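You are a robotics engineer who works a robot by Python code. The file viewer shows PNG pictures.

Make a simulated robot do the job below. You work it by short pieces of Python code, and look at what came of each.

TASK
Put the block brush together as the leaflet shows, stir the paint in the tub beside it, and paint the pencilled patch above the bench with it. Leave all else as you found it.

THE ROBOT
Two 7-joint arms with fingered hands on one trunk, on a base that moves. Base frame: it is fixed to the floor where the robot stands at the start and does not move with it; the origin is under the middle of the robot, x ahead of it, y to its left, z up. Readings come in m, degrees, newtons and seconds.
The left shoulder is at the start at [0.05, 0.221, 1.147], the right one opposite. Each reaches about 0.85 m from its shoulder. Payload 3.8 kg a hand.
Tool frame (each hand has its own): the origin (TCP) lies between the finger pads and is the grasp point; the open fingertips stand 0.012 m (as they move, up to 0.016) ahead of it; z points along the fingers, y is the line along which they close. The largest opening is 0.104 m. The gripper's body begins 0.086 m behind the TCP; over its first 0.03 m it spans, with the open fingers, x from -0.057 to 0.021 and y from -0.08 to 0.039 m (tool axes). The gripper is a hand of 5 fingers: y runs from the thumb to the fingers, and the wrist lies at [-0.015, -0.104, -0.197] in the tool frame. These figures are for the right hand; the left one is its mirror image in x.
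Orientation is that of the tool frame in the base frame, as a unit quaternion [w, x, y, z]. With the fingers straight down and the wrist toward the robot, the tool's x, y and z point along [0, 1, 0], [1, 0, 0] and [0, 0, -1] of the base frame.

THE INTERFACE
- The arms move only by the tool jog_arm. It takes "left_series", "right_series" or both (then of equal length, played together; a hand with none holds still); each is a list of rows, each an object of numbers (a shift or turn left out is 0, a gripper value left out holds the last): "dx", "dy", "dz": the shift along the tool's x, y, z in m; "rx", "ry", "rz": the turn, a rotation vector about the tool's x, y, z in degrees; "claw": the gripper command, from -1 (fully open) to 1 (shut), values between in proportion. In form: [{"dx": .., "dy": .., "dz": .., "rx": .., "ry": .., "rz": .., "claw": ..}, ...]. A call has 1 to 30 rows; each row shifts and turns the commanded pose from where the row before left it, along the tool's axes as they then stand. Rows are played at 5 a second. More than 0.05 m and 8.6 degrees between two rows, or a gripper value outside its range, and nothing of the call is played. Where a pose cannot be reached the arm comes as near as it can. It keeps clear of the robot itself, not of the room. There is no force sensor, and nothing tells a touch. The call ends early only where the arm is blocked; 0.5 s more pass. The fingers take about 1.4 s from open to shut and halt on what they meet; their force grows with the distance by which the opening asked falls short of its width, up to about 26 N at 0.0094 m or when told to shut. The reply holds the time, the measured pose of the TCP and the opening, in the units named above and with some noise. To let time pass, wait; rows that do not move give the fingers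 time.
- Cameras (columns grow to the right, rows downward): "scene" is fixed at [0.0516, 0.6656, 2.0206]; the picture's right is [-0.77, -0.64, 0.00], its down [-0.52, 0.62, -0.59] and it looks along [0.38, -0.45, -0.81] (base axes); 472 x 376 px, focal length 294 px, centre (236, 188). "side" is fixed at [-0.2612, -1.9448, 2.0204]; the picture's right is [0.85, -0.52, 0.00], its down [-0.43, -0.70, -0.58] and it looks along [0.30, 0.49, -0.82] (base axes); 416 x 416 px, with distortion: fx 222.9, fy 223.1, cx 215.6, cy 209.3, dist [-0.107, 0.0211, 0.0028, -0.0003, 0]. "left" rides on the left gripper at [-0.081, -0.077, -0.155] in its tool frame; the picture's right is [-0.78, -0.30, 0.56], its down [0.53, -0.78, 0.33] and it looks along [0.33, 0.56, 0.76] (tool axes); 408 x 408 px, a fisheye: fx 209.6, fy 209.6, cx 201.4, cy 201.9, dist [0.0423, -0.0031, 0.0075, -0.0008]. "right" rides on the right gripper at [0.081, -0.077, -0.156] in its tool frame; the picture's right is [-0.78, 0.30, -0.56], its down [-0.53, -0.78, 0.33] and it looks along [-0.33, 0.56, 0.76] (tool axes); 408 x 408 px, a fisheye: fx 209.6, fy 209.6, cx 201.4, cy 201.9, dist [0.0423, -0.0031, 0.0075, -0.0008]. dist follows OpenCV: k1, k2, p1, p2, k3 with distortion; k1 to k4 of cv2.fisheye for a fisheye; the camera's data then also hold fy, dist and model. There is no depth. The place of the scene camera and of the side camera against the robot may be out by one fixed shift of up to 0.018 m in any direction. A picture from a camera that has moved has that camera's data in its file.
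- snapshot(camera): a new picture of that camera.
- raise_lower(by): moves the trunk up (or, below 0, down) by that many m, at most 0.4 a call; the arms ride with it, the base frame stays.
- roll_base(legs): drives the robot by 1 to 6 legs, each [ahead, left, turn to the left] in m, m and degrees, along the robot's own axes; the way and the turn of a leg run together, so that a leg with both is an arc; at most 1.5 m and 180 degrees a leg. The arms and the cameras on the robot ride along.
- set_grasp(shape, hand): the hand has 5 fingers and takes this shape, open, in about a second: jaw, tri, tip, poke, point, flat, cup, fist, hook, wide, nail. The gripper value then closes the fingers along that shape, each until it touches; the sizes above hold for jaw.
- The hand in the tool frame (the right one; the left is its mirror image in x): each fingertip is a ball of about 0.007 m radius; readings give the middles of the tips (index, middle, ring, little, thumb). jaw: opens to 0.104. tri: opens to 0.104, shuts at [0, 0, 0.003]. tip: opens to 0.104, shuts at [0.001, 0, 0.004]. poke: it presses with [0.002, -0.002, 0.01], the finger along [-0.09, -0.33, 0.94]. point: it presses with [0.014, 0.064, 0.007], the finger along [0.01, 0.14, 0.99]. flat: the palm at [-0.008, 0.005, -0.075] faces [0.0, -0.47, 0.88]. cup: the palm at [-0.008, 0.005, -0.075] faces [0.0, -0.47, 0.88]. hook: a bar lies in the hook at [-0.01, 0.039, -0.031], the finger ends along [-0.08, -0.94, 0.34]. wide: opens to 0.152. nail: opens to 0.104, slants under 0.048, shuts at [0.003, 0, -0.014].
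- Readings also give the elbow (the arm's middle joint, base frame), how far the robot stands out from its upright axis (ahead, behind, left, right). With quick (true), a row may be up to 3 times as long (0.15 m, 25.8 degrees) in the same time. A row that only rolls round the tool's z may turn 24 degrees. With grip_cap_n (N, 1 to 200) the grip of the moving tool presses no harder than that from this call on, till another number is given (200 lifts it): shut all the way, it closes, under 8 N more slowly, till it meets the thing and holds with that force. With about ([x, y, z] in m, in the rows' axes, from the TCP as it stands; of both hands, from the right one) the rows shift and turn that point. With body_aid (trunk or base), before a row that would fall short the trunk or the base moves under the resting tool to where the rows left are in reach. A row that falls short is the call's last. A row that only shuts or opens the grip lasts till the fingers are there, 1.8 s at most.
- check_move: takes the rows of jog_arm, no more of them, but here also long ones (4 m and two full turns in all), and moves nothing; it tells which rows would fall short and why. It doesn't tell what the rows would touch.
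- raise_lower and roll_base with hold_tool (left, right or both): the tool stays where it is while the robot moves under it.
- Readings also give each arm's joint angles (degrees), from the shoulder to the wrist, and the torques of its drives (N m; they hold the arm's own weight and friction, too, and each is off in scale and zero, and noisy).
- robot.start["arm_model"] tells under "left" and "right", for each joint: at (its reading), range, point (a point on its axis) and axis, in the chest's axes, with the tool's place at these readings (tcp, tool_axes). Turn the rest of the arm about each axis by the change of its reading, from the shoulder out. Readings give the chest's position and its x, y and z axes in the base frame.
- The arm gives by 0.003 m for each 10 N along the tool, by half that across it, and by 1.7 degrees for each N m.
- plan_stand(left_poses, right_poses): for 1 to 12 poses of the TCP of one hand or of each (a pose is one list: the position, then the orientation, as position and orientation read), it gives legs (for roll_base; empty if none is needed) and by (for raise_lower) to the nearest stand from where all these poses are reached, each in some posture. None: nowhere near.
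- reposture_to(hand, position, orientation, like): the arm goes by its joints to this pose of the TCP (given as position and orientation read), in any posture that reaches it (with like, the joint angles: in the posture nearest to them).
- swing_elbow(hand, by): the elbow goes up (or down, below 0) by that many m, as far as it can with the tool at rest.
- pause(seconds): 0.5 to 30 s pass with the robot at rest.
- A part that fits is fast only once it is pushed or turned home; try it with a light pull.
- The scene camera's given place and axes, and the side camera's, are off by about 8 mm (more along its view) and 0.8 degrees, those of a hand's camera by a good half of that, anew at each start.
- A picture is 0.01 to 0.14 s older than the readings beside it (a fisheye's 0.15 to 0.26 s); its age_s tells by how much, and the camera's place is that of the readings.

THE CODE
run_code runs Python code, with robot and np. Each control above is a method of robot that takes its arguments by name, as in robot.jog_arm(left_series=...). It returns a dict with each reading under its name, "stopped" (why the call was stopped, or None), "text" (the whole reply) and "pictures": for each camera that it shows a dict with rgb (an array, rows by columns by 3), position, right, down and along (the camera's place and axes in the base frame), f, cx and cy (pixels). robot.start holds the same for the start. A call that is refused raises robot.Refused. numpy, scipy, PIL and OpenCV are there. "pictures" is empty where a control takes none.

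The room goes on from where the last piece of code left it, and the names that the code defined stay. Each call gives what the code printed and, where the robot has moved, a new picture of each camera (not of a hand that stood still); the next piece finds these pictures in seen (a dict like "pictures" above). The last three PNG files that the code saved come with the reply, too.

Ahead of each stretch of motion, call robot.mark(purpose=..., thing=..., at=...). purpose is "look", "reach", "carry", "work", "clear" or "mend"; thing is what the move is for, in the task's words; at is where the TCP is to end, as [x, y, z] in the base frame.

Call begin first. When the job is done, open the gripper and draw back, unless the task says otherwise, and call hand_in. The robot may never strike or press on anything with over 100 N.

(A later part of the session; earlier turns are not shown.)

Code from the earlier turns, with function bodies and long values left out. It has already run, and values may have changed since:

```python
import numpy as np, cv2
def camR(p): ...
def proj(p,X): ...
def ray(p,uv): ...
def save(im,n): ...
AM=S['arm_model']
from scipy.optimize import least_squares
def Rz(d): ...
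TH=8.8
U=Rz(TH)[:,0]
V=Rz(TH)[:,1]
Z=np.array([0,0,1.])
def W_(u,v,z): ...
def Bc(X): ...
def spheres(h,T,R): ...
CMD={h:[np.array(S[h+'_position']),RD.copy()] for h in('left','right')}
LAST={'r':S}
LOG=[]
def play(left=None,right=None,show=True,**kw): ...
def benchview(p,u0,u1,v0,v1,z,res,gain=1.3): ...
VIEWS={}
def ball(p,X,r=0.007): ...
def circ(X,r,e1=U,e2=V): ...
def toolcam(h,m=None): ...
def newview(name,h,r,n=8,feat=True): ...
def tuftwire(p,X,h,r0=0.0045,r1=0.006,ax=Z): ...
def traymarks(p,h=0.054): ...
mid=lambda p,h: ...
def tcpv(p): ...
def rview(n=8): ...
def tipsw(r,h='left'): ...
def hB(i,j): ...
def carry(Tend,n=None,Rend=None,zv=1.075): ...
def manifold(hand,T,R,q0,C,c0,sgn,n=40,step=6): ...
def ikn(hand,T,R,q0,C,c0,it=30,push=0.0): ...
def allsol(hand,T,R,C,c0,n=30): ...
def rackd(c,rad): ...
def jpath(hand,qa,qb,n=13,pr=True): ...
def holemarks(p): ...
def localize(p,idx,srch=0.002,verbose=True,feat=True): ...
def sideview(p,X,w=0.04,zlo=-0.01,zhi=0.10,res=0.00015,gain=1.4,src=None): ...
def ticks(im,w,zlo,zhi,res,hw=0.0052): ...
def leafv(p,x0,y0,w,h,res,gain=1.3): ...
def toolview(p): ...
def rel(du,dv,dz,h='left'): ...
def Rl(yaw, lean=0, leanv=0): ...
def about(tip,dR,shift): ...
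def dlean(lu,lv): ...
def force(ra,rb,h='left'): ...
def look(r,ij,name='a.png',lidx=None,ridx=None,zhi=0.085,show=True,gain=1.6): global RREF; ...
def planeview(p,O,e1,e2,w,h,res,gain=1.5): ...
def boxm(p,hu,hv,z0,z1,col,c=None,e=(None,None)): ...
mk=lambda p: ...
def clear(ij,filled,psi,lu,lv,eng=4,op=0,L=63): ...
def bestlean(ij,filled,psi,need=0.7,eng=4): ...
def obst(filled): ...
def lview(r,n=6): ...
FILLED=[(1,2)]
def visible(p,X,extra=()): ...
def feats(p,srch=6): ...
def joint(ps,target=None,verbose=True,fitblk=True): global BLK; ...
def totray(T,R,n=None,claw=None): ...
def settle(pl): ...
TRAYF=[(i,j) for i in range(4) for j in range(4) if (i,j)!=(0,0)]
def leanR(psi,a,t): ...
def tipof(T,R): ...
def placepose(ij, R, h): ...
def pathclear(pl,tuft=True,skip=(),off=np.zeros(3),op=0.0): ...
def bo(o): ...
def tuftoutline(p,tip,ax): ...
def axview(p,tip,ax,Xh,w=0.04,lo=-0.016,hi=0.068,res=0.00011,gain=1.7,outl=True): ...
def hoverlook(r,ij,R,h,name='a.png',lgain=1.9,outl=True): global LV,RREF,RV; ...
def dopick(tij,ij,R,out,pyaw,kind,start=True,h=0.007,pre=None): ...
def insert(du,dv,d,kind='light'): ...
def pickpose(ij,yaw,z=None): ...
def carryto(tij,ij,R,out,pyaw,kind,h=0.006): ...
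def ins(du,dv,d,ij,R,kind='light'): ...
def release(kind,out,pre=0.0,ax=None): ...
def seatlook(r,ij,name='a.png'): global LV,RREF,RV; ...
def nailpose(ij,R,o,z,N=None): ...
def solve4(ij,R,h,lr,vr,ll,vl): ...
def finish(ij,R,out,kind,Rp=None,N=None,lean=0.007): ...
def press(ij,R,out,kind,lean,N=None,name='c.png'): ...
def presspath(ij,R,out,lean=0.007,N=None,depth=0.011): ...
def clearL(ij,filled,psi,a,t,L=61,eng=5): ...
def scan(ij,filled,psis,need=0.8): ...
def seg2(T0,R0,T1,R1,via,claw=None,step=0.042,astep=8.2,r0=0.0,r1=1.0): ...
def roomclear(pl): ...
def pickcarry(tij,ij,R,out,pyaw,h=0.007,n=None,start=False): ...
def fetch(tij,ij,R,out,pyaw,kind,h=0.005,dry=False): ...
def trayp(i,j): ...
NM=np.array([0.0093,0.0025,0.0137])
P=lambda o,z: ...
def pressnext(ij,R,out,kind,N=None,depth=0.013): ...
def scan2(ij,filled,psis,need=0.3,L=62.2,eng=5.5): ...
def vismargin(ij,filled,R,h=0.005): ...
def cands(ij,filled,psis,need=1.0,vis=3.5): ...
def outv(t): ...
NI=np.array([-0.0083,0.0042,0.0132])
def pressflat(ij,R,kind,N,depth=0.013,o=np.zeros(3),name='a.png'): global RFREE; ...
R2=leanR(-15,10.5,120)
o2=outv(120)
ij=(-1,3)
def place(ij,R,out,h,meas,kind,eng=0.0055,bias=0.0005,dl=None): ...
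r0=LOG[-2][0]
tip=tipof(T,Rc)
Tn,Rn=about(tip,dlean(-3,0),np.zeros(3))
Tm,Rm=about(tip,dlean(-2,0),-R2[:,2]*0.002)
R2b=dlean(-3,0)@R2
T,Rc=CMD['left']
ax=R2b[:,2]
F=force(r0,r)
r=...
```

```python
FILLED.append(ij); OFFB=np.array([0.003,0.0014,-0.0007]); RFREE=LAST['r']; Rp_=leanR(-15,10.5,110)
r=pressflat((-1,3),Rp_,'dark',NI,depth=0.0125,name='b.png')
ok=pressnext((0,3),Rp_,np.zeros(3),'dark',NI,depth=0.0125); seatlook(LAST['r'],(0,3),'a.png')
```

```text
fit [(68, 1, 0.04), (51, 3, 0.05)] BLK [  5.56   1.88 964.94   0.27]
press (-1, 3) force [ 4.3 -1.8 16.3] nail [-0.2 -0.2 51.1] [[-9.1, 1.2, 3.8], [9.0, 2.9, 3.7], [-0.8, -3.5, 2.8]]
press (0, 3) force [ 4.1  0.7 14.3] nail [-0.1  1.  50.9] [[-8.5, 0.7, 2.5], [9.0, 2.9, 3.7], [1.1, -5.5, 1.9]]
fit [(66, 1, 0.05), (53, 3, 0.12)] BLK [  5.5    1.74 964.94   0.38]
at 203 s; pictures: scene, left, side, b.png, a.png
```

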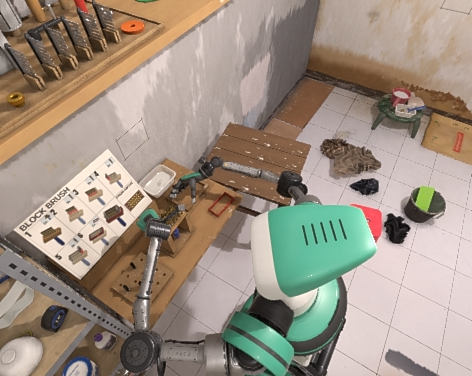

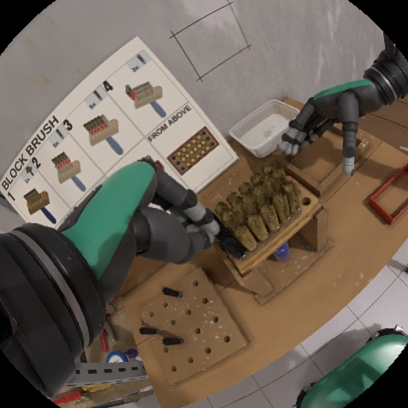

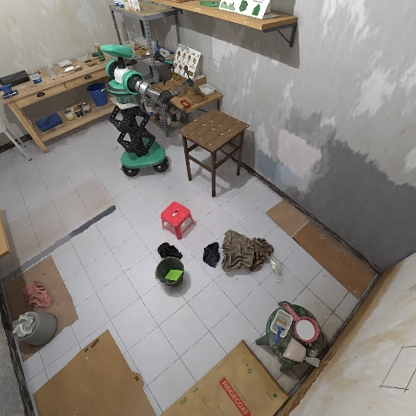

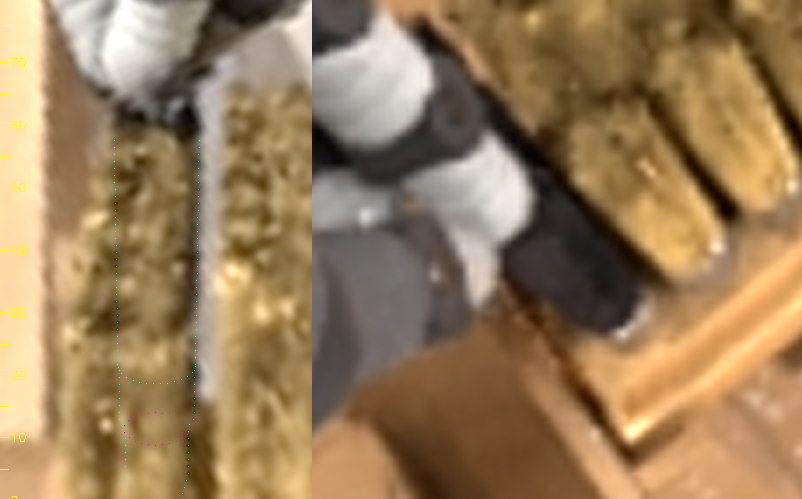

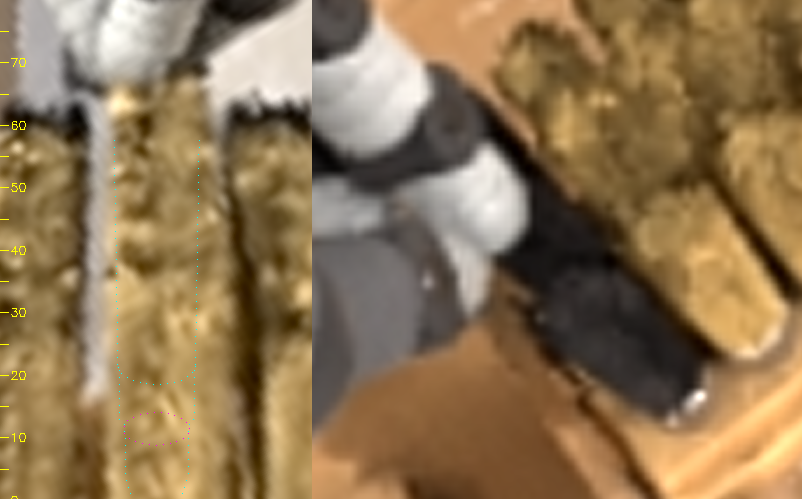

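```python
F1=list(FILLED); print(Bc(RV['position']))
ps=[-30,-15,-8,0,8,15]
print('back',cands((1,-3),F1,ps,need=1.4,vis=-99))
print('mid',cands((0,-3),F1+[(1,-3)],ps,need=1.2,vis=-99))
print('front',cands((-1,-3),F1+[(1,-3),(0,-3)],ps,need=1.2,vis=-99))
R3=leanR(-8,4,290); o3=outv(290); print(clearL((1,-3),F1,-8,4,290,62.2,5.5),vismargin((1,-3),F1,R3))
R4=leanR(0,11,220); o4=outv(220); print(clearL((0,-3),F1+[(1,-3)],0,11,220,62.2,5.5),vismargin((0,-3),F1+[(1,-3)],R4))
for ij_,R in(((1,-3),R3),((0,-3),R4),((-1,-3),R4)):
    cl_,rl=spheres('left',placepose(ij_,R,-0.006),R); cr,rr=spheres('right',*CMD['right'])
    print(ij_,(np.linalg.norm(cl_[:,None]-cr[None],axis=2)-rl[:,None]-rr[None]).min())
for t in TRAYF: print(t,end=' '); fetch(t,(1,-3),R3,o3,0,'dark',dry=True)
```

```text
[ 0.0022 -0.2256  1.102 ]
back [(-30, 7.0, 260, 1.5, 13.6), (-15, 2.5, 270, 1.5, 13.8), (-8, 1.0, 310, 1.5, 13.8), (0, 3.0, 310, 1.5, 14.6), (8, 5.0, 310, 1.5, 15.4), (15, 7.0, 300, 1.5, 16.4)]
mid [(-15, 11.5, 210, 1.3, 15.9), (-8, 12.0, 220, 1.4, 16.8), (0, 11.5, 220, 1.3, 17.1), (8, 11.5, 230, 1.4, 17.8), (15, 11.5, 240, 1.5, 17.0)]
front [(-30, 11.5, 190, 1.2, 14.1), (-15, 11.5, 210, 1.3, 16.0), (-8, 11.5, 210, 1.2, 16.5), (0, 11.5, 220, 1.4, 17.3), (8, 11.5, 230, 1.5, 17.9), (15, 11.0, 240, 1.3, 17.0)]
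3.900233008079308 14.494801047171801
0.9892001851403638 17.000726254251816
(1, -3) 0.0696508176909425
(0, -3) 0.08121484580894853
(-1, -3) 0.08672876023539482
(1, 2) 11 20 clear (np.float64(0.0198), 0) (np.float64(0.0053), 19) 0.071 every row is in reach
(2, 3) 12 21 clear (np.float64(0.0198), 0) (np.float64(0.0053), 20) 0.028 every row is in reach
(3, 1) 11 20 clear (np.float64(0.0197), 0) (np.float64(0.0053), 19) 0.04 every row is in reach
at 203 s; pictures: scene, side
```

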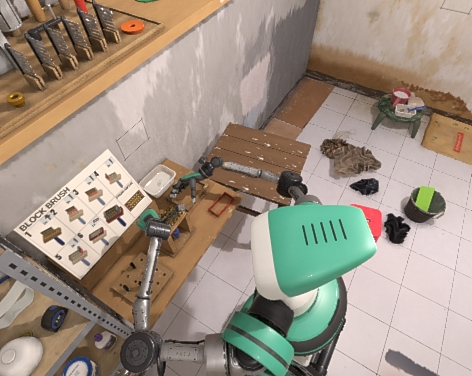

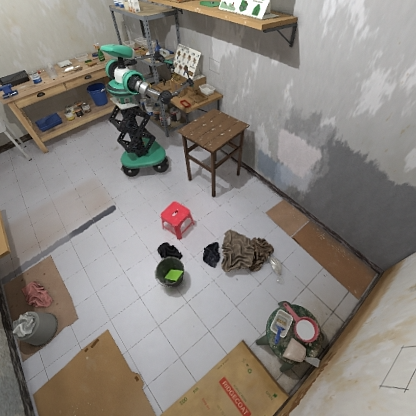

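```python
OFFB=np.array([0.0026,0.0018,-0.0008]); ij=(1,-3); rh=fetch((1,2),ij,R3,o3,0,'dark')
```

```text
11 20 clear (np.float64(0.0198), 0) (np.float64(0.0053), 19) 0.071 every row is in reach
grip 0.0071 [ 0.0129  0.0102 -0.0105] [-0.2  0.4  1.7]
t 210.3 stopped None chest [0.0796, 0.3343, 1.1517] base [0.0692, 0.3319, 9.0]
left B [ 0.023  -0.0512  1.0313] err mm [ 2.4  1.7 -1.6] deg [ 0.13 -0.2   0.52] w 0.0071 q [104.7, 2.3, -83.8, 68.0, 62.0, -82.5, 57.5]
fit [(42, 2, 0.04), (34, 2, 0.09)] BLK [  5.19   1.77 964.94   0.41]
model tip - aim mm [ 1.9  0.4 -0.1] tcp-cmd [ 3.8  2.  -0.9] eR [ 0.99 -0.13] eL [ 0.58 -0.81]
at 210 s; pictures: scene, left, side, a.png
```

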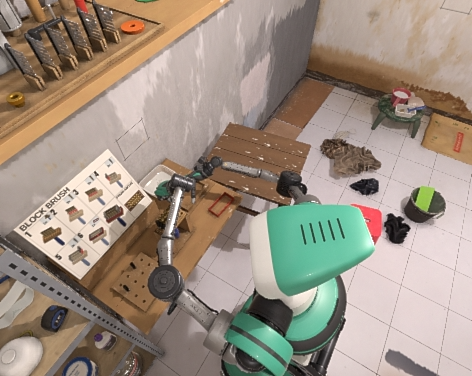

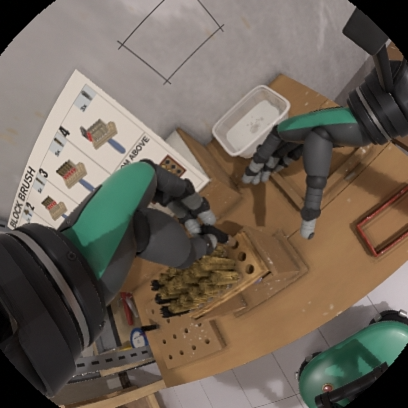

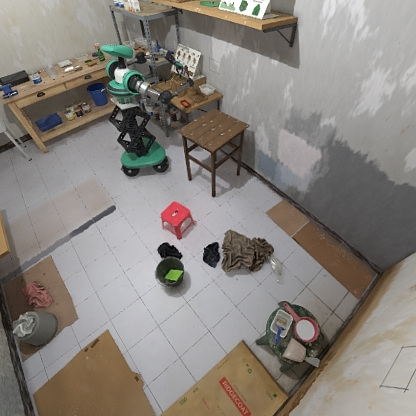

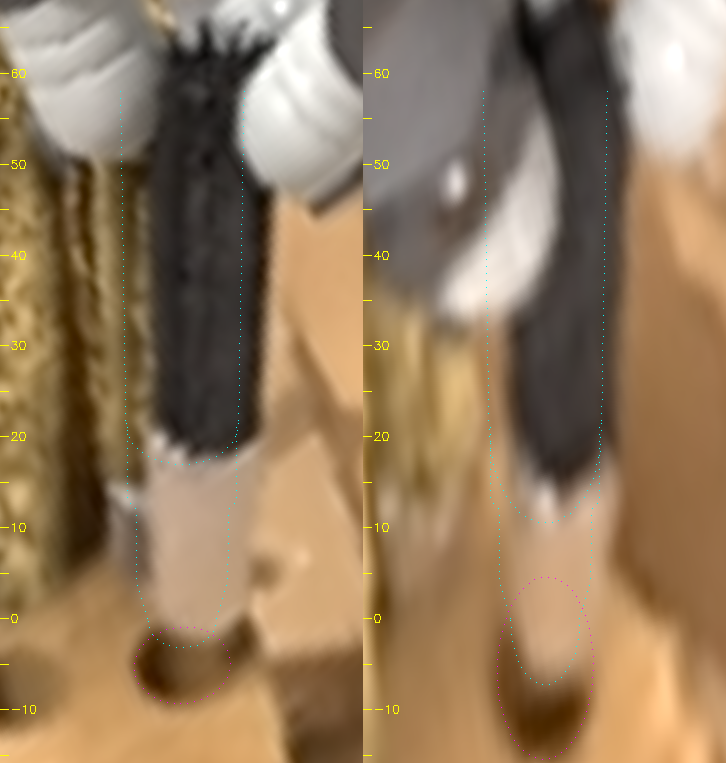

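```python
r=place(ij,R3,o3,0.005,(1.9,0.4,1.3,0.3),'dark',bias=0.0002,eng=0.006)
```

```text
lateral [ 1.53 -0.63] along 0.49 res [-0.3  -0.21  0.1   0.55]
fit [(48, 2, 0.1), (49, 2, 0.26)] BLK [  5.16   1.76 964.94   0.6 ]
model tip - aim mm [0.1 0.5 0.5] tcp-cmd [3.8 1.6 0.1] eR [ 0.99 -0.13] eL [ 0.57 -0.82]
force [ 0.3 -1.1  0.9] short mm 1.0
fit [(42, 2, 0.09), (51, 2, 0.22)] BLK [  5.03   1.82 964.94   0.56]
at 214 s; pictures: scene, left, side, b.png, a.png
```

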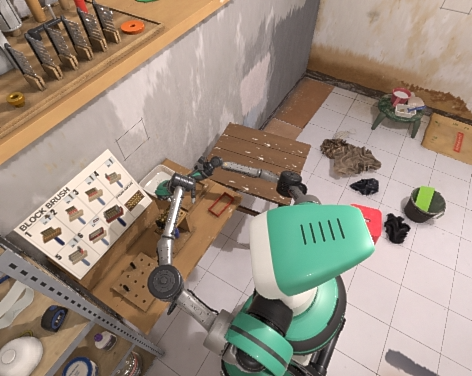

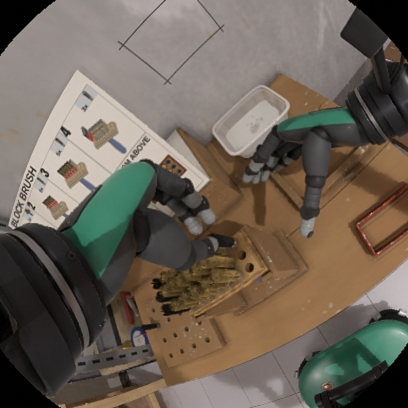

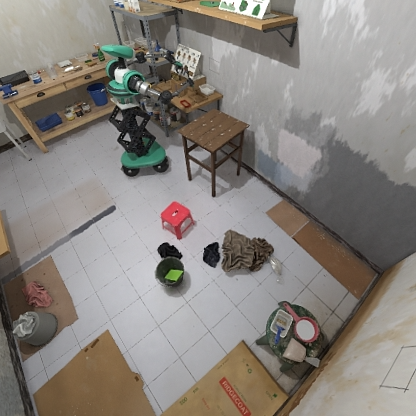

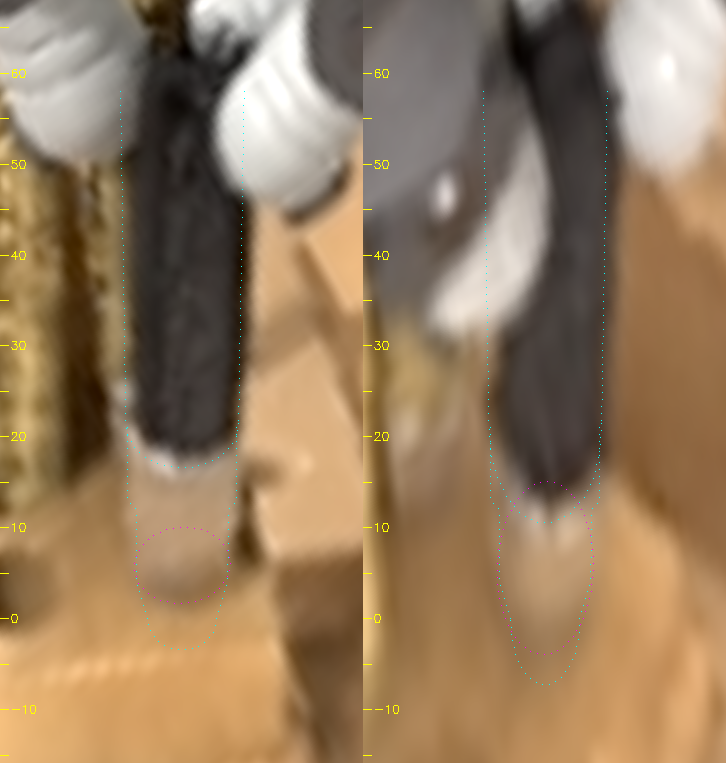

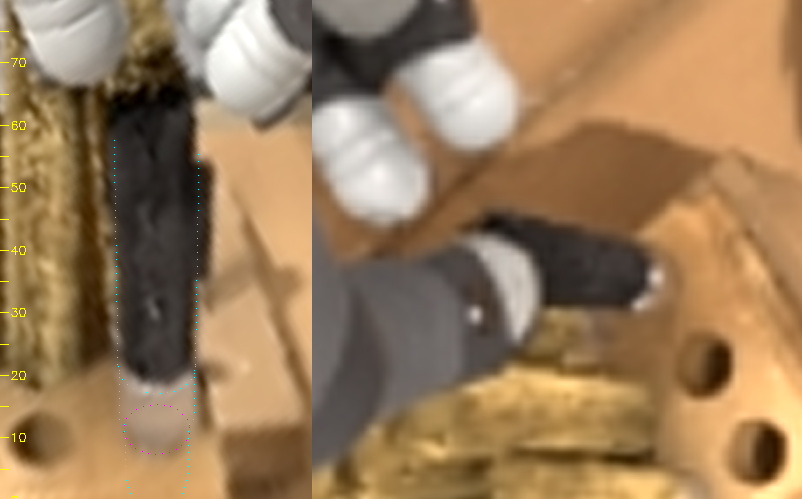

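```python
FILLED.append(ij); OFFB=np.array([0.0036,0.0018,-0.0005]); ij=(0,-3); rh=fetch((3,1),ij,R4,o4,0,'dark')
```

```text
14 20 clear (np.float64(0.0107), 0) (np.float64(0.0029), 18) 0.04 every row is in reach
grip 0.0059 [ 0.0109  0.009  -0.0106] [ 2.3  1.6 -1.4]
t 222.3 stopped None chest [0.0787, 0.3348, 1.1509] base [0.0692, 0.3319, 9.0]
left B [-0.0068 -0.0576  1.0299] err mm [ 3.4 -0.5 -1.2] deg [0.1  0.26 0.06] w 0.0043 q [106.8, 2.6, -88.9, 81.0, 52.7, -89.5, 75.7]
fit [(53, 1, 0.1), (51, 1, 0.09)] BLK [  4.9    1.8  964.94   0.51]
model tip - aim mm [-0.1 -1.5 -0.7] tcp-cmd [ 3.5  0.1 -1.2] eR [0.98 0.12] eL [ 0.69 -0.72]
at 222 s; pictures: scene, left, side, a.png
```

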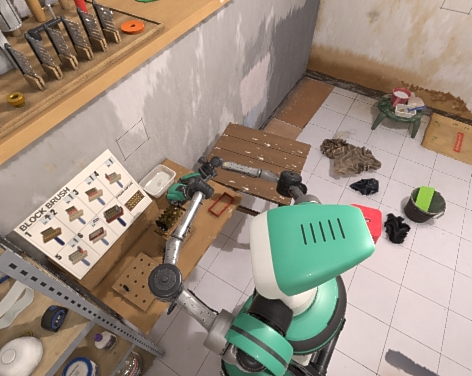

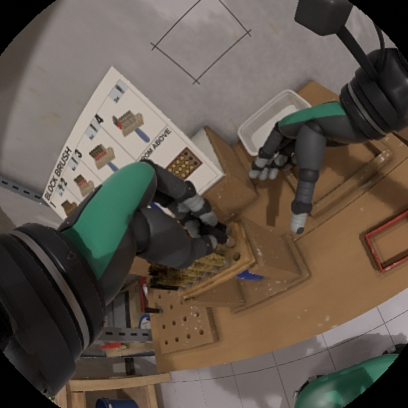

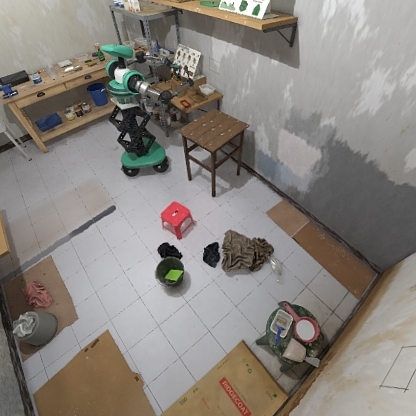

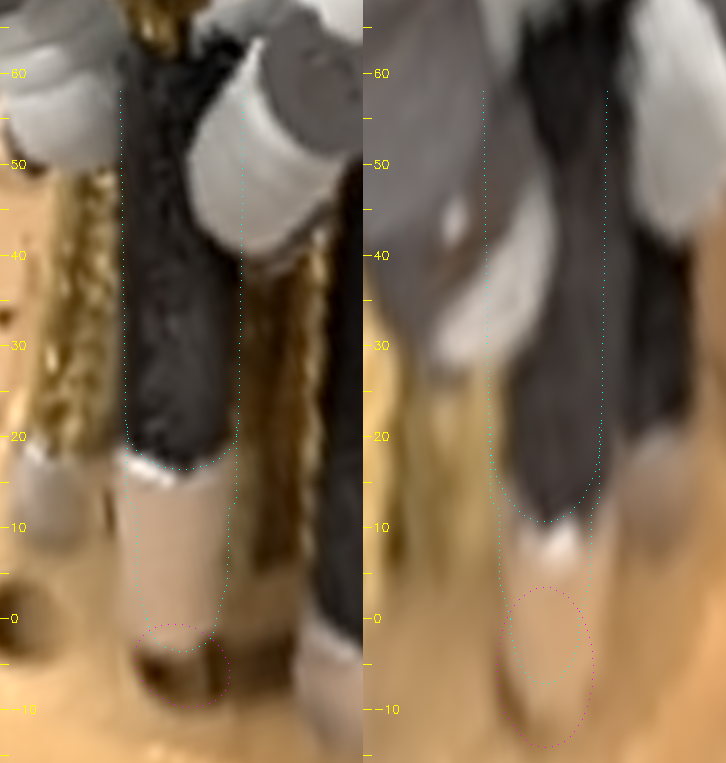

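```python
r=place(ij,R4,o4,0.005,(-1.1,-0.4,1.1,-3.0),'dark',bias=0.0004,eng=0.006)
```

```text
lateral [-0.84 -2.35] along 1.62 res [-0.06 -0.05  0.01  0.13]
fit [(52, 1, 0.06), (51, 1, 0.05)] BLK [  4.86   2.14 964.94   0.45]
model tip - aim mm [ 0.3  0.7 -0.5] tcp-cmd [3.1 0.4 0.2] eR [0.98 0.12] eL [ 0.69 -0.73]
force [ 0.5 -1.1 -0.3] short mm 1.4
fit [(49, 1, 0.04), (50, 1, 0.03)] BLK [  5.22   3.38 964.94   0.49]
at 226 s; pictures: scene, left, side, b.png, a.png
```

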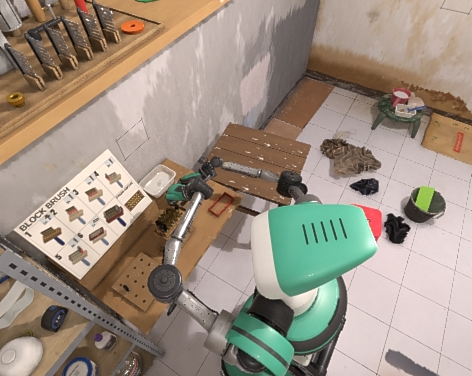

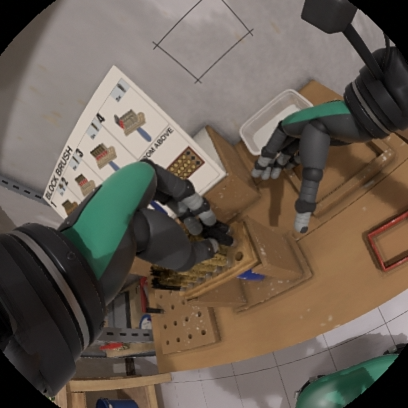

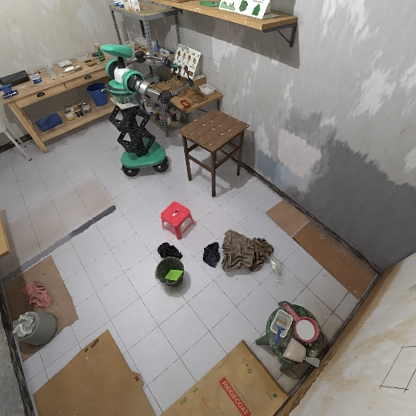

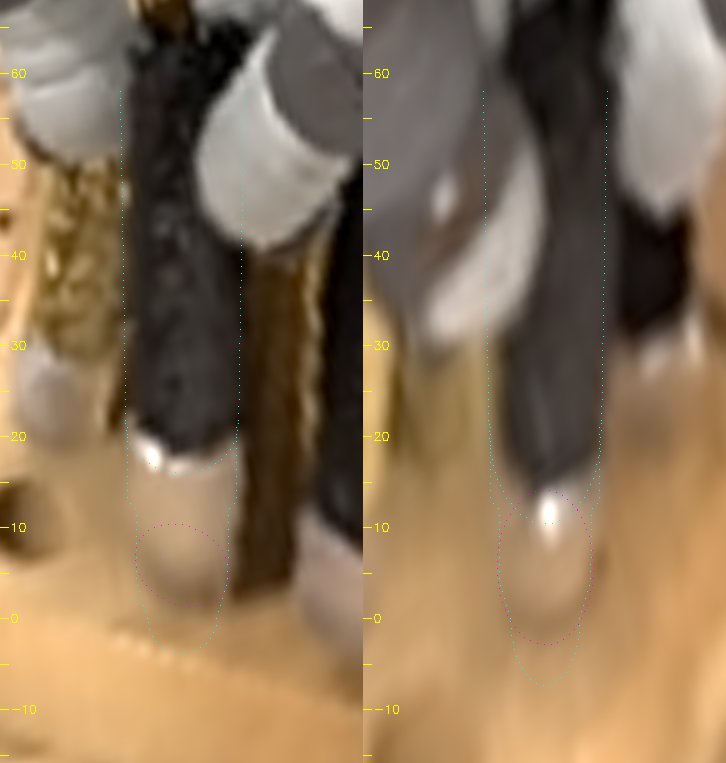

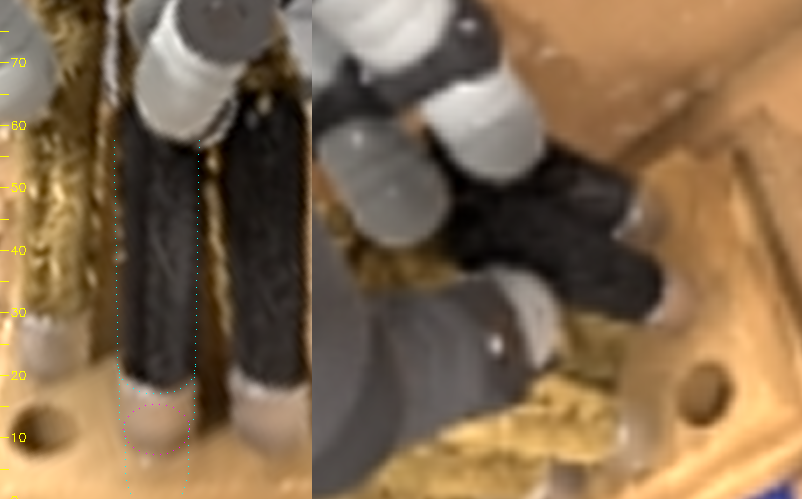

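```python
FILLED.append(ij); r=LAST['r']; C=np.array(r['chest axes']).T; c0=np.array(r['chest position']) if 'chest position' in r else None
print([k for k in r.keys() if 'chest' in k], AM['left']['range'])
for L_,_ in LOG:
    pass
Tp,Rp=pickpose((2,3),0); print(Bc(Tp))
# joint angles at earlier picks
for d,cm in LOG[-40:]:
    b=Bc(cm['left'][0])
    if b[2]<0.88: print(np.round(b,3),np.round(d['left_joint angles']))
```

```text
['chest position', 'chest axes'] [[-66.0, 170.0], [-23.0, 147.0], [-147.0, 147.0], [2.0, 144.0], [-164.0, 164.0], [-115.0, 115.0], [-172.0, 172.0]]
[0.0217 0.2968 0.8695]
[-0.021  0.17   0.869] [ 82.  46. -84. 108.  44. -71.  68.]
[-0.063  0.212  0.869] [ 80.  58. -84. 119.  43. -70.  68.]
[0.021 0.212 0.869] [ 82.  48. -83.  99.  48. -65.  59.]
[-0.022  0.254  0.869] [ 80.  60. -82. 110.  48. -64.  59.]
[0.063 0.212 0.869] [ 87.  42. -88.  87.  52. -60.  55.]
at 226 s; pictures: none, as the robot has not moved
```

```python
OFFB=np.array([0.003,0.0003,0.0002]); ij=(-1,-3); rh=fetch((2,3),ij,R4,o4,0,'dark')
```

```text
15 21 clear (np.float64(0.0152), 0) (np.float64(0.0058), 20) 0.028 every row is in reach
grip 0.0057 [ 0.0103  0.0083 -0.014 ] [2.3 1.3 0.2]
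t 234.8 stopped None chest [0.0777, 0.3342, 1.1568] base [0.0692, 0.3319, 9.0]
left B [-0.0244 -0.0551  1.0307] err mm [ 3.1 -0.9  0.3] deg [0.15 0.33 0.39] w 0.0044 q [107.8, 3.9, -90.6, 85.4, 54.2, -90.3, 79.3]
fit [(54, 0, None), (48, 0, None)] BLK [  5.22   3.38 964.94   0.49]
model tip - aim mm [ 0.5  0.5 -1.4] tcp-cmd [ 3.8  0.6 -1.1] eR [0.96 0.22] eL [ 0.69 -0.72]
at 235 s; pictures: scene, left, side, a.png
```

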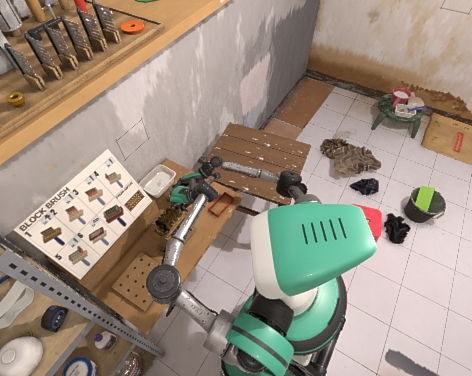

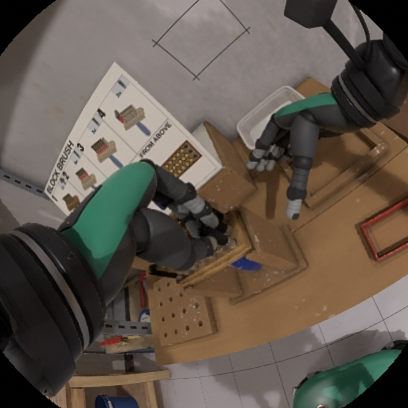

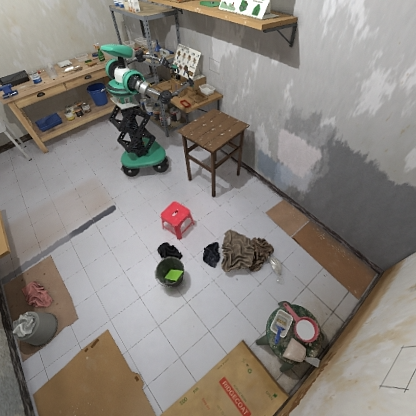

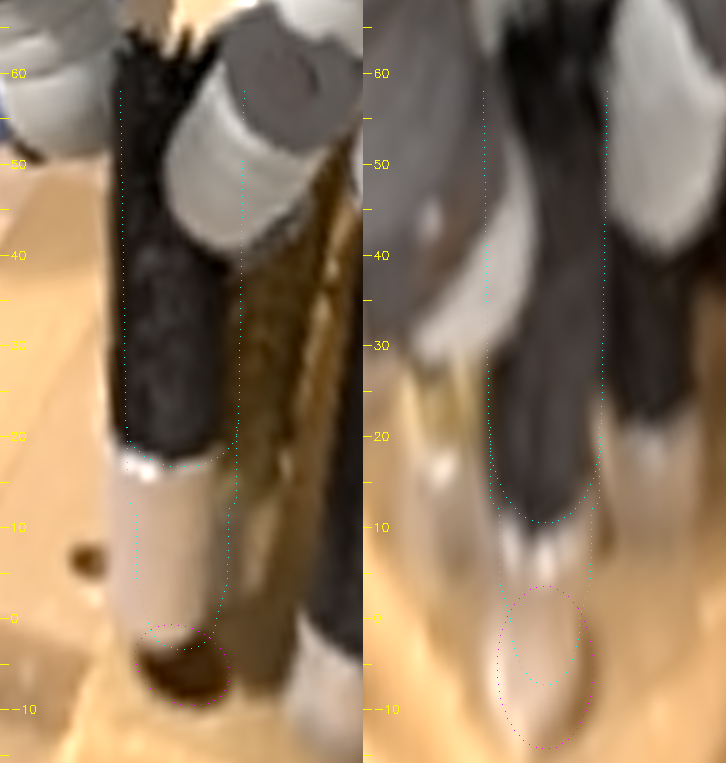

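```python
r=place(ij,R4,o4,0.005,(-2.4,0.4,-0.8,-3.0),'dark',bias=0.0004,eng=0.006)
```

```text
lateral [-2.15 -0.95] along 0.85 res [ 0.05  0.04 -0.   -0.11]
fit [(52, 0, None), (52, 0, None)] BLK [  5.22   3.38 964.94   0.49]
model tip - aim mm [2.4 1.  0.6] tcp-cmd [3.7 0.4 1.2] eR [0.96 0.22] eL [ 0.69 -0.72]
force [-1.6  1.1  1.6] short mm 2.3
fit [(52, 0, None), (52, 0, None)] BLK [  5.22   3.38 964.94   0.49]
at 238 s; pictures: scene, left, side, b.png, a.png
```

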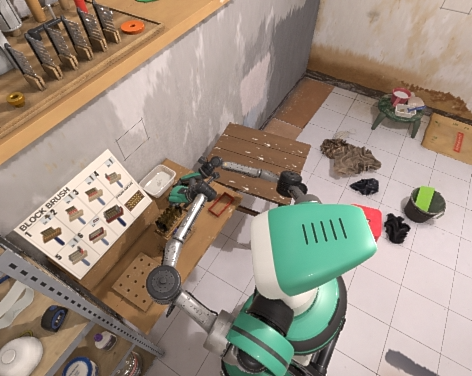

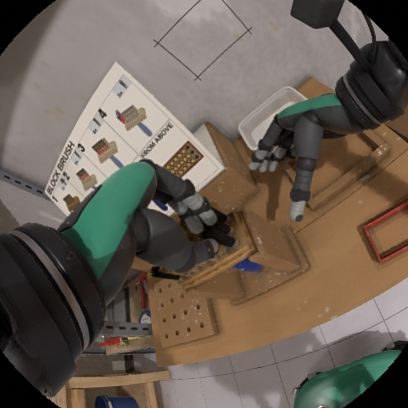

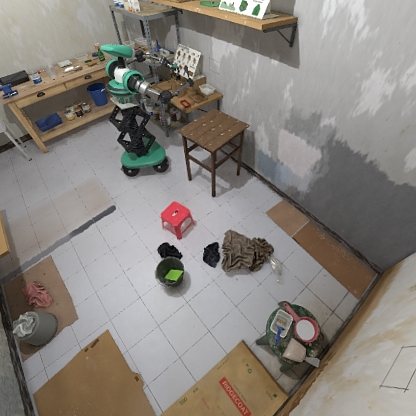

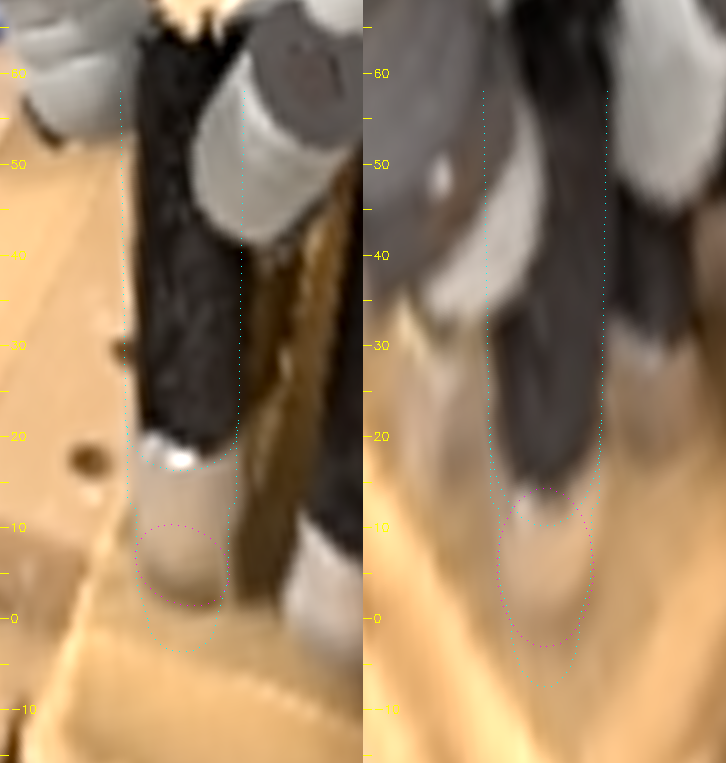

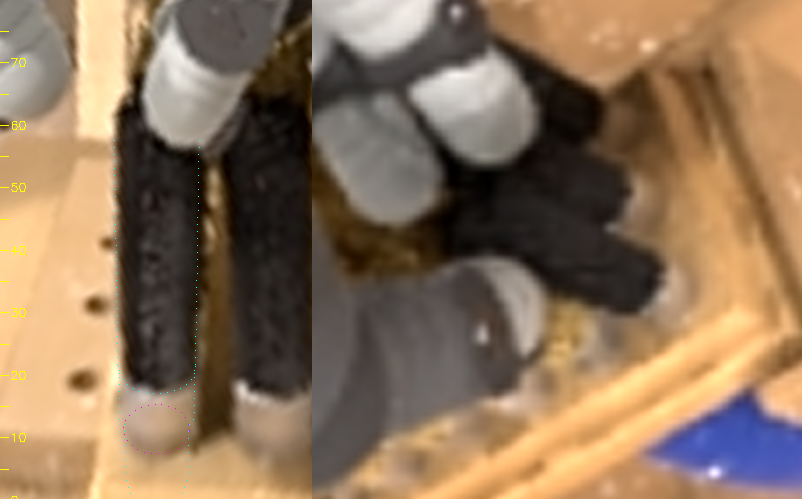

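```python
FILLED.append(ij); OFFB=np.array([0.0035,0.0006,0.0]); RFREE=LAST['r']; Rp_=leanR(0,9,240); PB=np.zeros(3)
r=pressflat((-1,-3),Rp_,'dark',NM,depth=0.014,name='b.png')
F=force(RFREE,r)
if F[2]>12:
    ok=pressnext((0,-3),Rp_,np.zeros(3),'dark',NM,depth=0.014); seatlook(LAST['r'],(0,-3),'a.png')
```

```text
fit [(52, 0, None), (52, 0, None)] BLK [  5.22   3.38 964.94   0.49]
press (-1, -3) force [ 2.5 -2.7 15.2] nail [ 0.2 -1.7 47. ] [[-8.6, 3.2, 3.0], [9.3, -1.3, -0.6], [-0.6, -5.1, 2.9]]
press (0, -3) force [ 2.4 -1.9 11.6] nail [-0.3 -1.  45.5] [[-8.6, 3.2, 3.0], [9.5, -1.8, 0.2], [-1.0, -4.2, 3.2]]
fit [(49, 0, None), (51, 0, None)] BLK [  5.22   3.38 964.94   0.49]
at 241 s; pictures: scene, left, side, b.png, a.png
```

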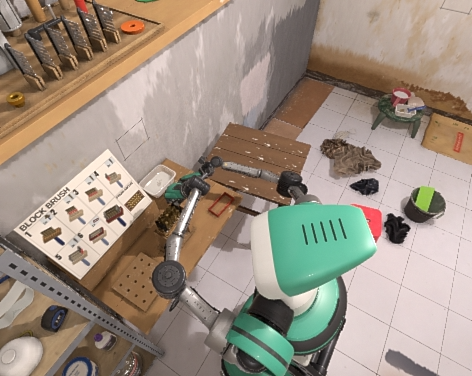

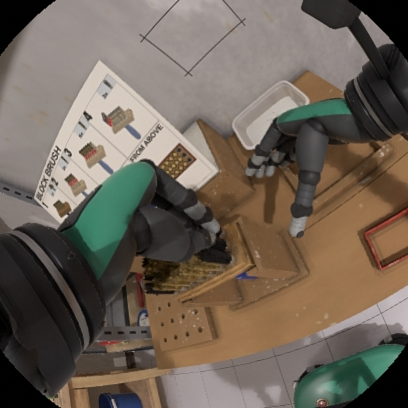

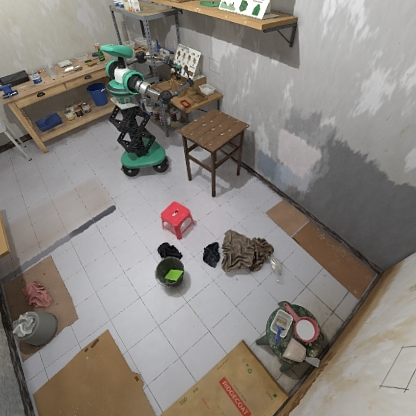

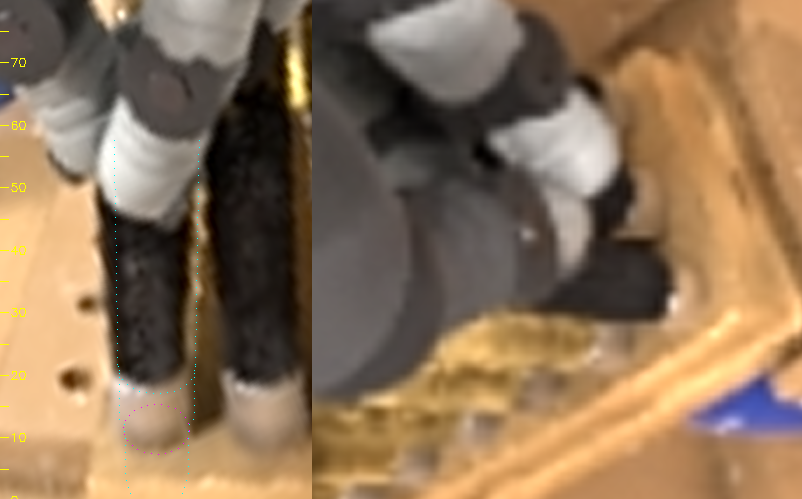

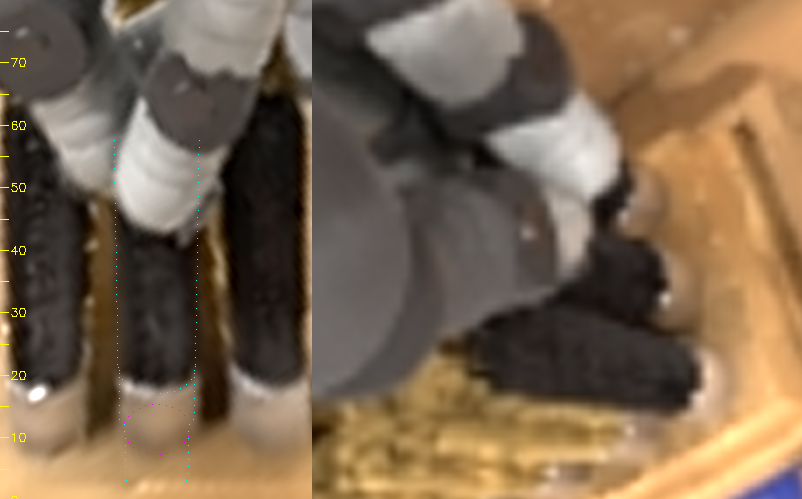

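```python
T,R0=CMD['left']; r=play([[T-0.004*Z,R0,None]],show=False); print(force(RFREE,r),np.round(np.array(r['left_fingertips'])[[0,1,4]]*1000,1).tolist())
ok=pressnext((1,-3),Rp_,np.zeros(3),'dark',NM,depth=0.017); seatlook(LAST['r'],(1,-3),'a.png')
```

```text
[ 4.3 -3.1 18.2] [[-8.6, 3.2, 3.0], [10.0, -1.9, -0.5], [-1.0, -4.2, 3.2]]
press (1, -3) force [ 3.8 -0.1 16.6] nail [-1.2  0.  45.7] [[-8.6, 3.2, 3.0], [10.0, -1.9, -0.5], [-1.0, -4.2, 3.2]]
fit [(49, 0, None), (50, 0, None)] BLK [  5.22   3.38 964.94   0.49]
at 243 s; pictures: scene, left, side, a.png
```

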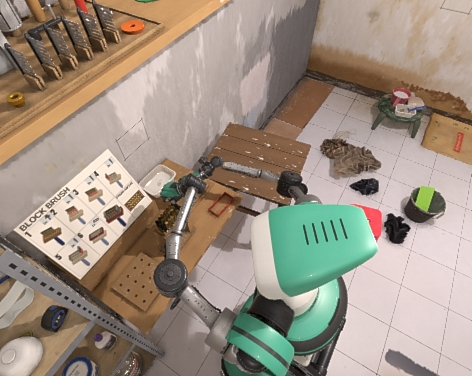

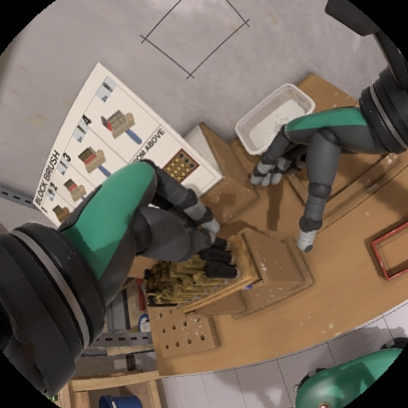

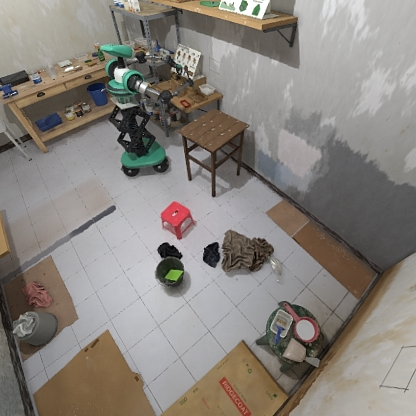

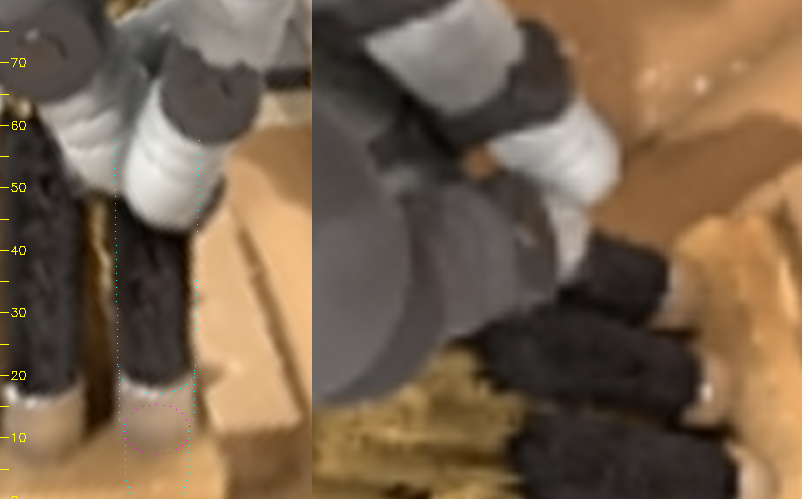

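```python
VIEWS['rN']=RV; VIEWS['lN']=LV
cen=W_(-0.07,-0.25,0.81)
ims=[]
for n,p in VIEWS.items():
    uv=proj(p,cen); d=np.linalg.norm(p['position']-cen)
    ok=(cen-p['position'])@p['along']>0 and 0<uv[0]<p['rgb'].shape[1] and 0<uv[1]<p['rgb'].shape[0]
    print(n,np.round(Bc(p['position']),3),np.round(uv),round(d,2),ok)
    if ok:
        im=benchview(p,-0.14,0.0,-0.35,-0.15,0.822,0.0006,gain=1.5).copy(); cv2.putText(im,n,(5,15),0,0.5,(0,255,255),1); ims.append(im)
while len(ims)%3: ims.append(ims[0]*0)
save(np.vstack([np.hstack(ims[i:i+3]) for i in range(0,len(ims),3)]),'a.png')
```

```text
l0 [-0.368  0.041  1.279] [331. 112.] 0.63 True
r0 [-0.24  -0.209  1.323] [111. 220.] 0.54 True
l1 [-0.281 -0.279  1.263] [263. 211.] 0.5 True
r1 [-0.21  -0.661  1.154] [136. 230.] 0.55 True
l2 [-0.168  0.101  1.262] [430. 148.] 0.58 False
r2 [-0.039 -0.266  1.154] [294. 336.] 0.35 True
s0 [-0.545  0.375  2.024] [221. 204.] 1.45 True
l3 [-0.144  0.09   1.073] [471.  95.] 0.44 False
r3 [ 0.004 -0.226  1.1  ] [310. 379.] 0.3 True
l4 [-0.146  0.088  1.032] [480.  73.] 0.41 False
l5 [-0.084  0.025  1.22 ] [443. 189.] 0.49 False
l6 [-0.269  0.128  1.23 ] [410. 107.] 0.6 False
l9 [-0.061 -0.045  1.209] [429. 219.] 0.45 False
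l11 [-0.073  0.09   1.208] [290. 127.] 0.52 True
rN [ 0.002 -0.226  1.102] [310. 378.] 0.3 True
lN [-0.08  -0.16   1.164] [415. 241.] 0.37 False
at 243 s; pictures: a.png
```

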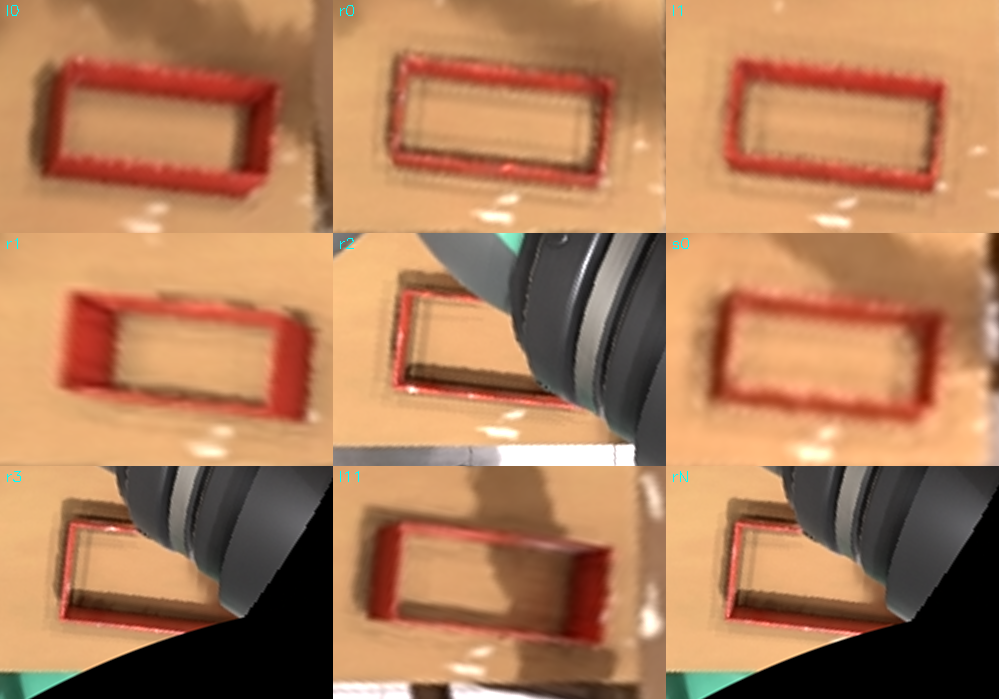

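```python
from scipy.ndimage import gaussian_filter
def rays(p,uv):
    return ray(p,uv)
try:
    print(ray(VIEWS['l0'],np.array([[100.,100.],[200,200]])))
except Exception as e: print(e)
```

```text
[[ 0.4493  0.4493]
 [ 0.4592  0.4592]
 [-0.2954 -0.2954]]
at 243 s; pictures: none, as the robot has not moved
```

```python
def rays(p,uv):
    x=(uv[...,0]-p['cx'])/p['f']; y=(uv[...,1]-p['cy'])/p['fy']; td=np.hypot(x,y)+1e-12; th=td; k=p['dist']
    for i in range(20): th=td/(1+k[0]*th**2+k[1]*th**4+k[2]*th**6+k[3]*th**8)
    return np.stack([np.sin(th)*x/td,np.sin(th)*y/td,np.cos(th)],-1)@camR(p).T
def bandocc(pos,D,O,Rm,dim,sg=0.00012):
    a,b,t,H=dim; o=(pos-O)@Rm; d=D@Rm
    P0=o[:2]+d[...,:2]*((0-o[2])/d[...,2])[...,None]; P1=o[:2]+d[...,:2]*((H-o[2])/d[...,2])[...,None]
    sd=lambda P,hb,ha:np.maximum(np.abs(P[...,0])-hb,np.abs(P[...,1])-ha)
    m=(P0+P1)/2; e=(P1-P0)/2; n=np.linalg.norm(e,axis=-1)+1e-9
    so=np.maximum(np.maximum(np.abs(m[...,0])-b-np.abs(e[...,0]),np.abs(m[...,1])-a-np.abs(e[...,1])),(np.abs(m[...,0]*e[...,1]-m[...,1]*e[...,0])-b*np.abs(e[...,1])-a*np.abs(e[...,0]))/n)
    si=np.maximum(sd(P0,b-t,a-t),sd(P1,b-t,a-t))
    S=lambda x:0.5*(1+np.tanh(x/(2*sg)))
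    return S(-so)*S(si)
def bandprep(p,O,Rm,dim,ss=4,mar=6):
    cs=np.array([O+Rm@[i*dim[1],j*dim[0],k*dim[3]] for i in(-1,1) for j in(-1,1) for k in(0,1)]); uv=proj(p,cs)
    x0,y0=np.maximum(np.floor(uv.min(0)-mar),0).astype(int); x1,y1=np.minimum(np.ceil(uv.max(0)+mar),408).astype(int)
    g=np.stack(np.meshgrid(x0+(np.arange((x1-x0)*ss)+0.5)/ss-0.5,y0+(np.arange((y1-y0)*ss)+0.5)/ss-0.5),-1)
    im=p['fl'][y0:y1,x0:x1]; return dict(D=rays(p,g),im=im,pos=p['position'],ss=ss,box=(x0,y0,x1,y1))
def bandrender(v,O,Rm,dim,sig=0.75):
    o=gaussian_filter(bandocc(v['pos'],v['D'],O,Rm,dim),sig*v['ss']); s=v['ss']; h,w=o.shape
    return o.reshape(h//s,s,w//s,s).mean((1,3))
x0=np.array([-0.071,-0.252,-5.5,0.0635,0.0295,0.002,0.022])
def unp(x): return W_(x[0],x[1],0.800),Rz(TH+x[2]),x[3:7]
BV={}
for n in('l0','r0','l1','r1','r2','r3','l11','lN'):
    v=bandprep(VIEWS[n],*unp(x0)); im=v['im']; R_,G_,B_=im[...,0],im[...,1],im[...,2]
    wood=(R_>60)&(R_>1.15*G_)&(R_>1.4*B_); k=np.median((G_/(R_+1))[wood&(G_>0.55*R_)])
    v['red']=np.clip((k*R_-G_)/(R_+8),-0.1,1); good=(R_>25)&(R_>1.1*G_)
    v['w']=cv2.erode(good.astype(np.uint8),np.ones((3,3),np.uint8)).astype(float); BV[n]=v
def res(x,names=BV.keys(),ret=False):
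    out=[];ims=[]
    for k,n in enumerate(names):
        v=BV[n]; O,Rm,dim=unp(x); o=bandrender(v,O+x[7+2*k]*U+x[8+2*k]*V,Rm,dim); w=v['w']
        g=(o*v['red']*w).sum()/((o*o*w).sum()); out.append(((o*g-v['red'])*w).ravel()/0.03); ims.append((o*g,v['red']*w))
    return ims if ret else np.concatenate(out+[x[7:]/0.0001])
xx=np.r_[x0,np.zeros(2*len(BV))]
sol=least_squares(res,xx,x_scale=np.r_[1e-3,1e-3,1,1e-3,1e-3,1e-3,1e-3,[1e-3]*(2*len(BV))],diff_step=None,loss='soft_l1',f_scale=2,max_nfev=25)
print(np.round(sol.x[:7]*[1000,1000,1,1000,1000,1000,1000],2)); print(np.round(sol.x[7:].reshape(-1,2)*1000,2).tolist())
ims=res(sol.x,ret=True); T_=[]
for a,b in ims:
    z=np.zeros((130,200)); h,w=a.shape; h=min(h,130); w=min(w,100); z[:h,:w]=a[:h,:w]; z[:h,100:100+w]=b[:h,:w]; T_.append(z)
im=np.vstack([np.hstack(T_[i:i+3]+[np.zeros((130,200))]*(3-len(T_[i:i+3]))) for i in(0,3,6)])
save(cv2.cvtColor(cv2.resize(np.clip(im*500,0,255).astype(np.uint8),None,fx=2,fy=2),cv2.COLOR_GRAY2RGB),'a.png')
```

```text
[ -69.27 -251.06   -6.28   64.51   30.71    4.09   20.21]
[[-0.46, -0.26], [-0.19, 0.11], [-0.84, 0.31], [-0.07, 0.63], [0.09, -0.2], [0.28, 0.02], [0.21, -0.29], [0.63, -0.01]]
at 243 s; pictures: a.png
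```

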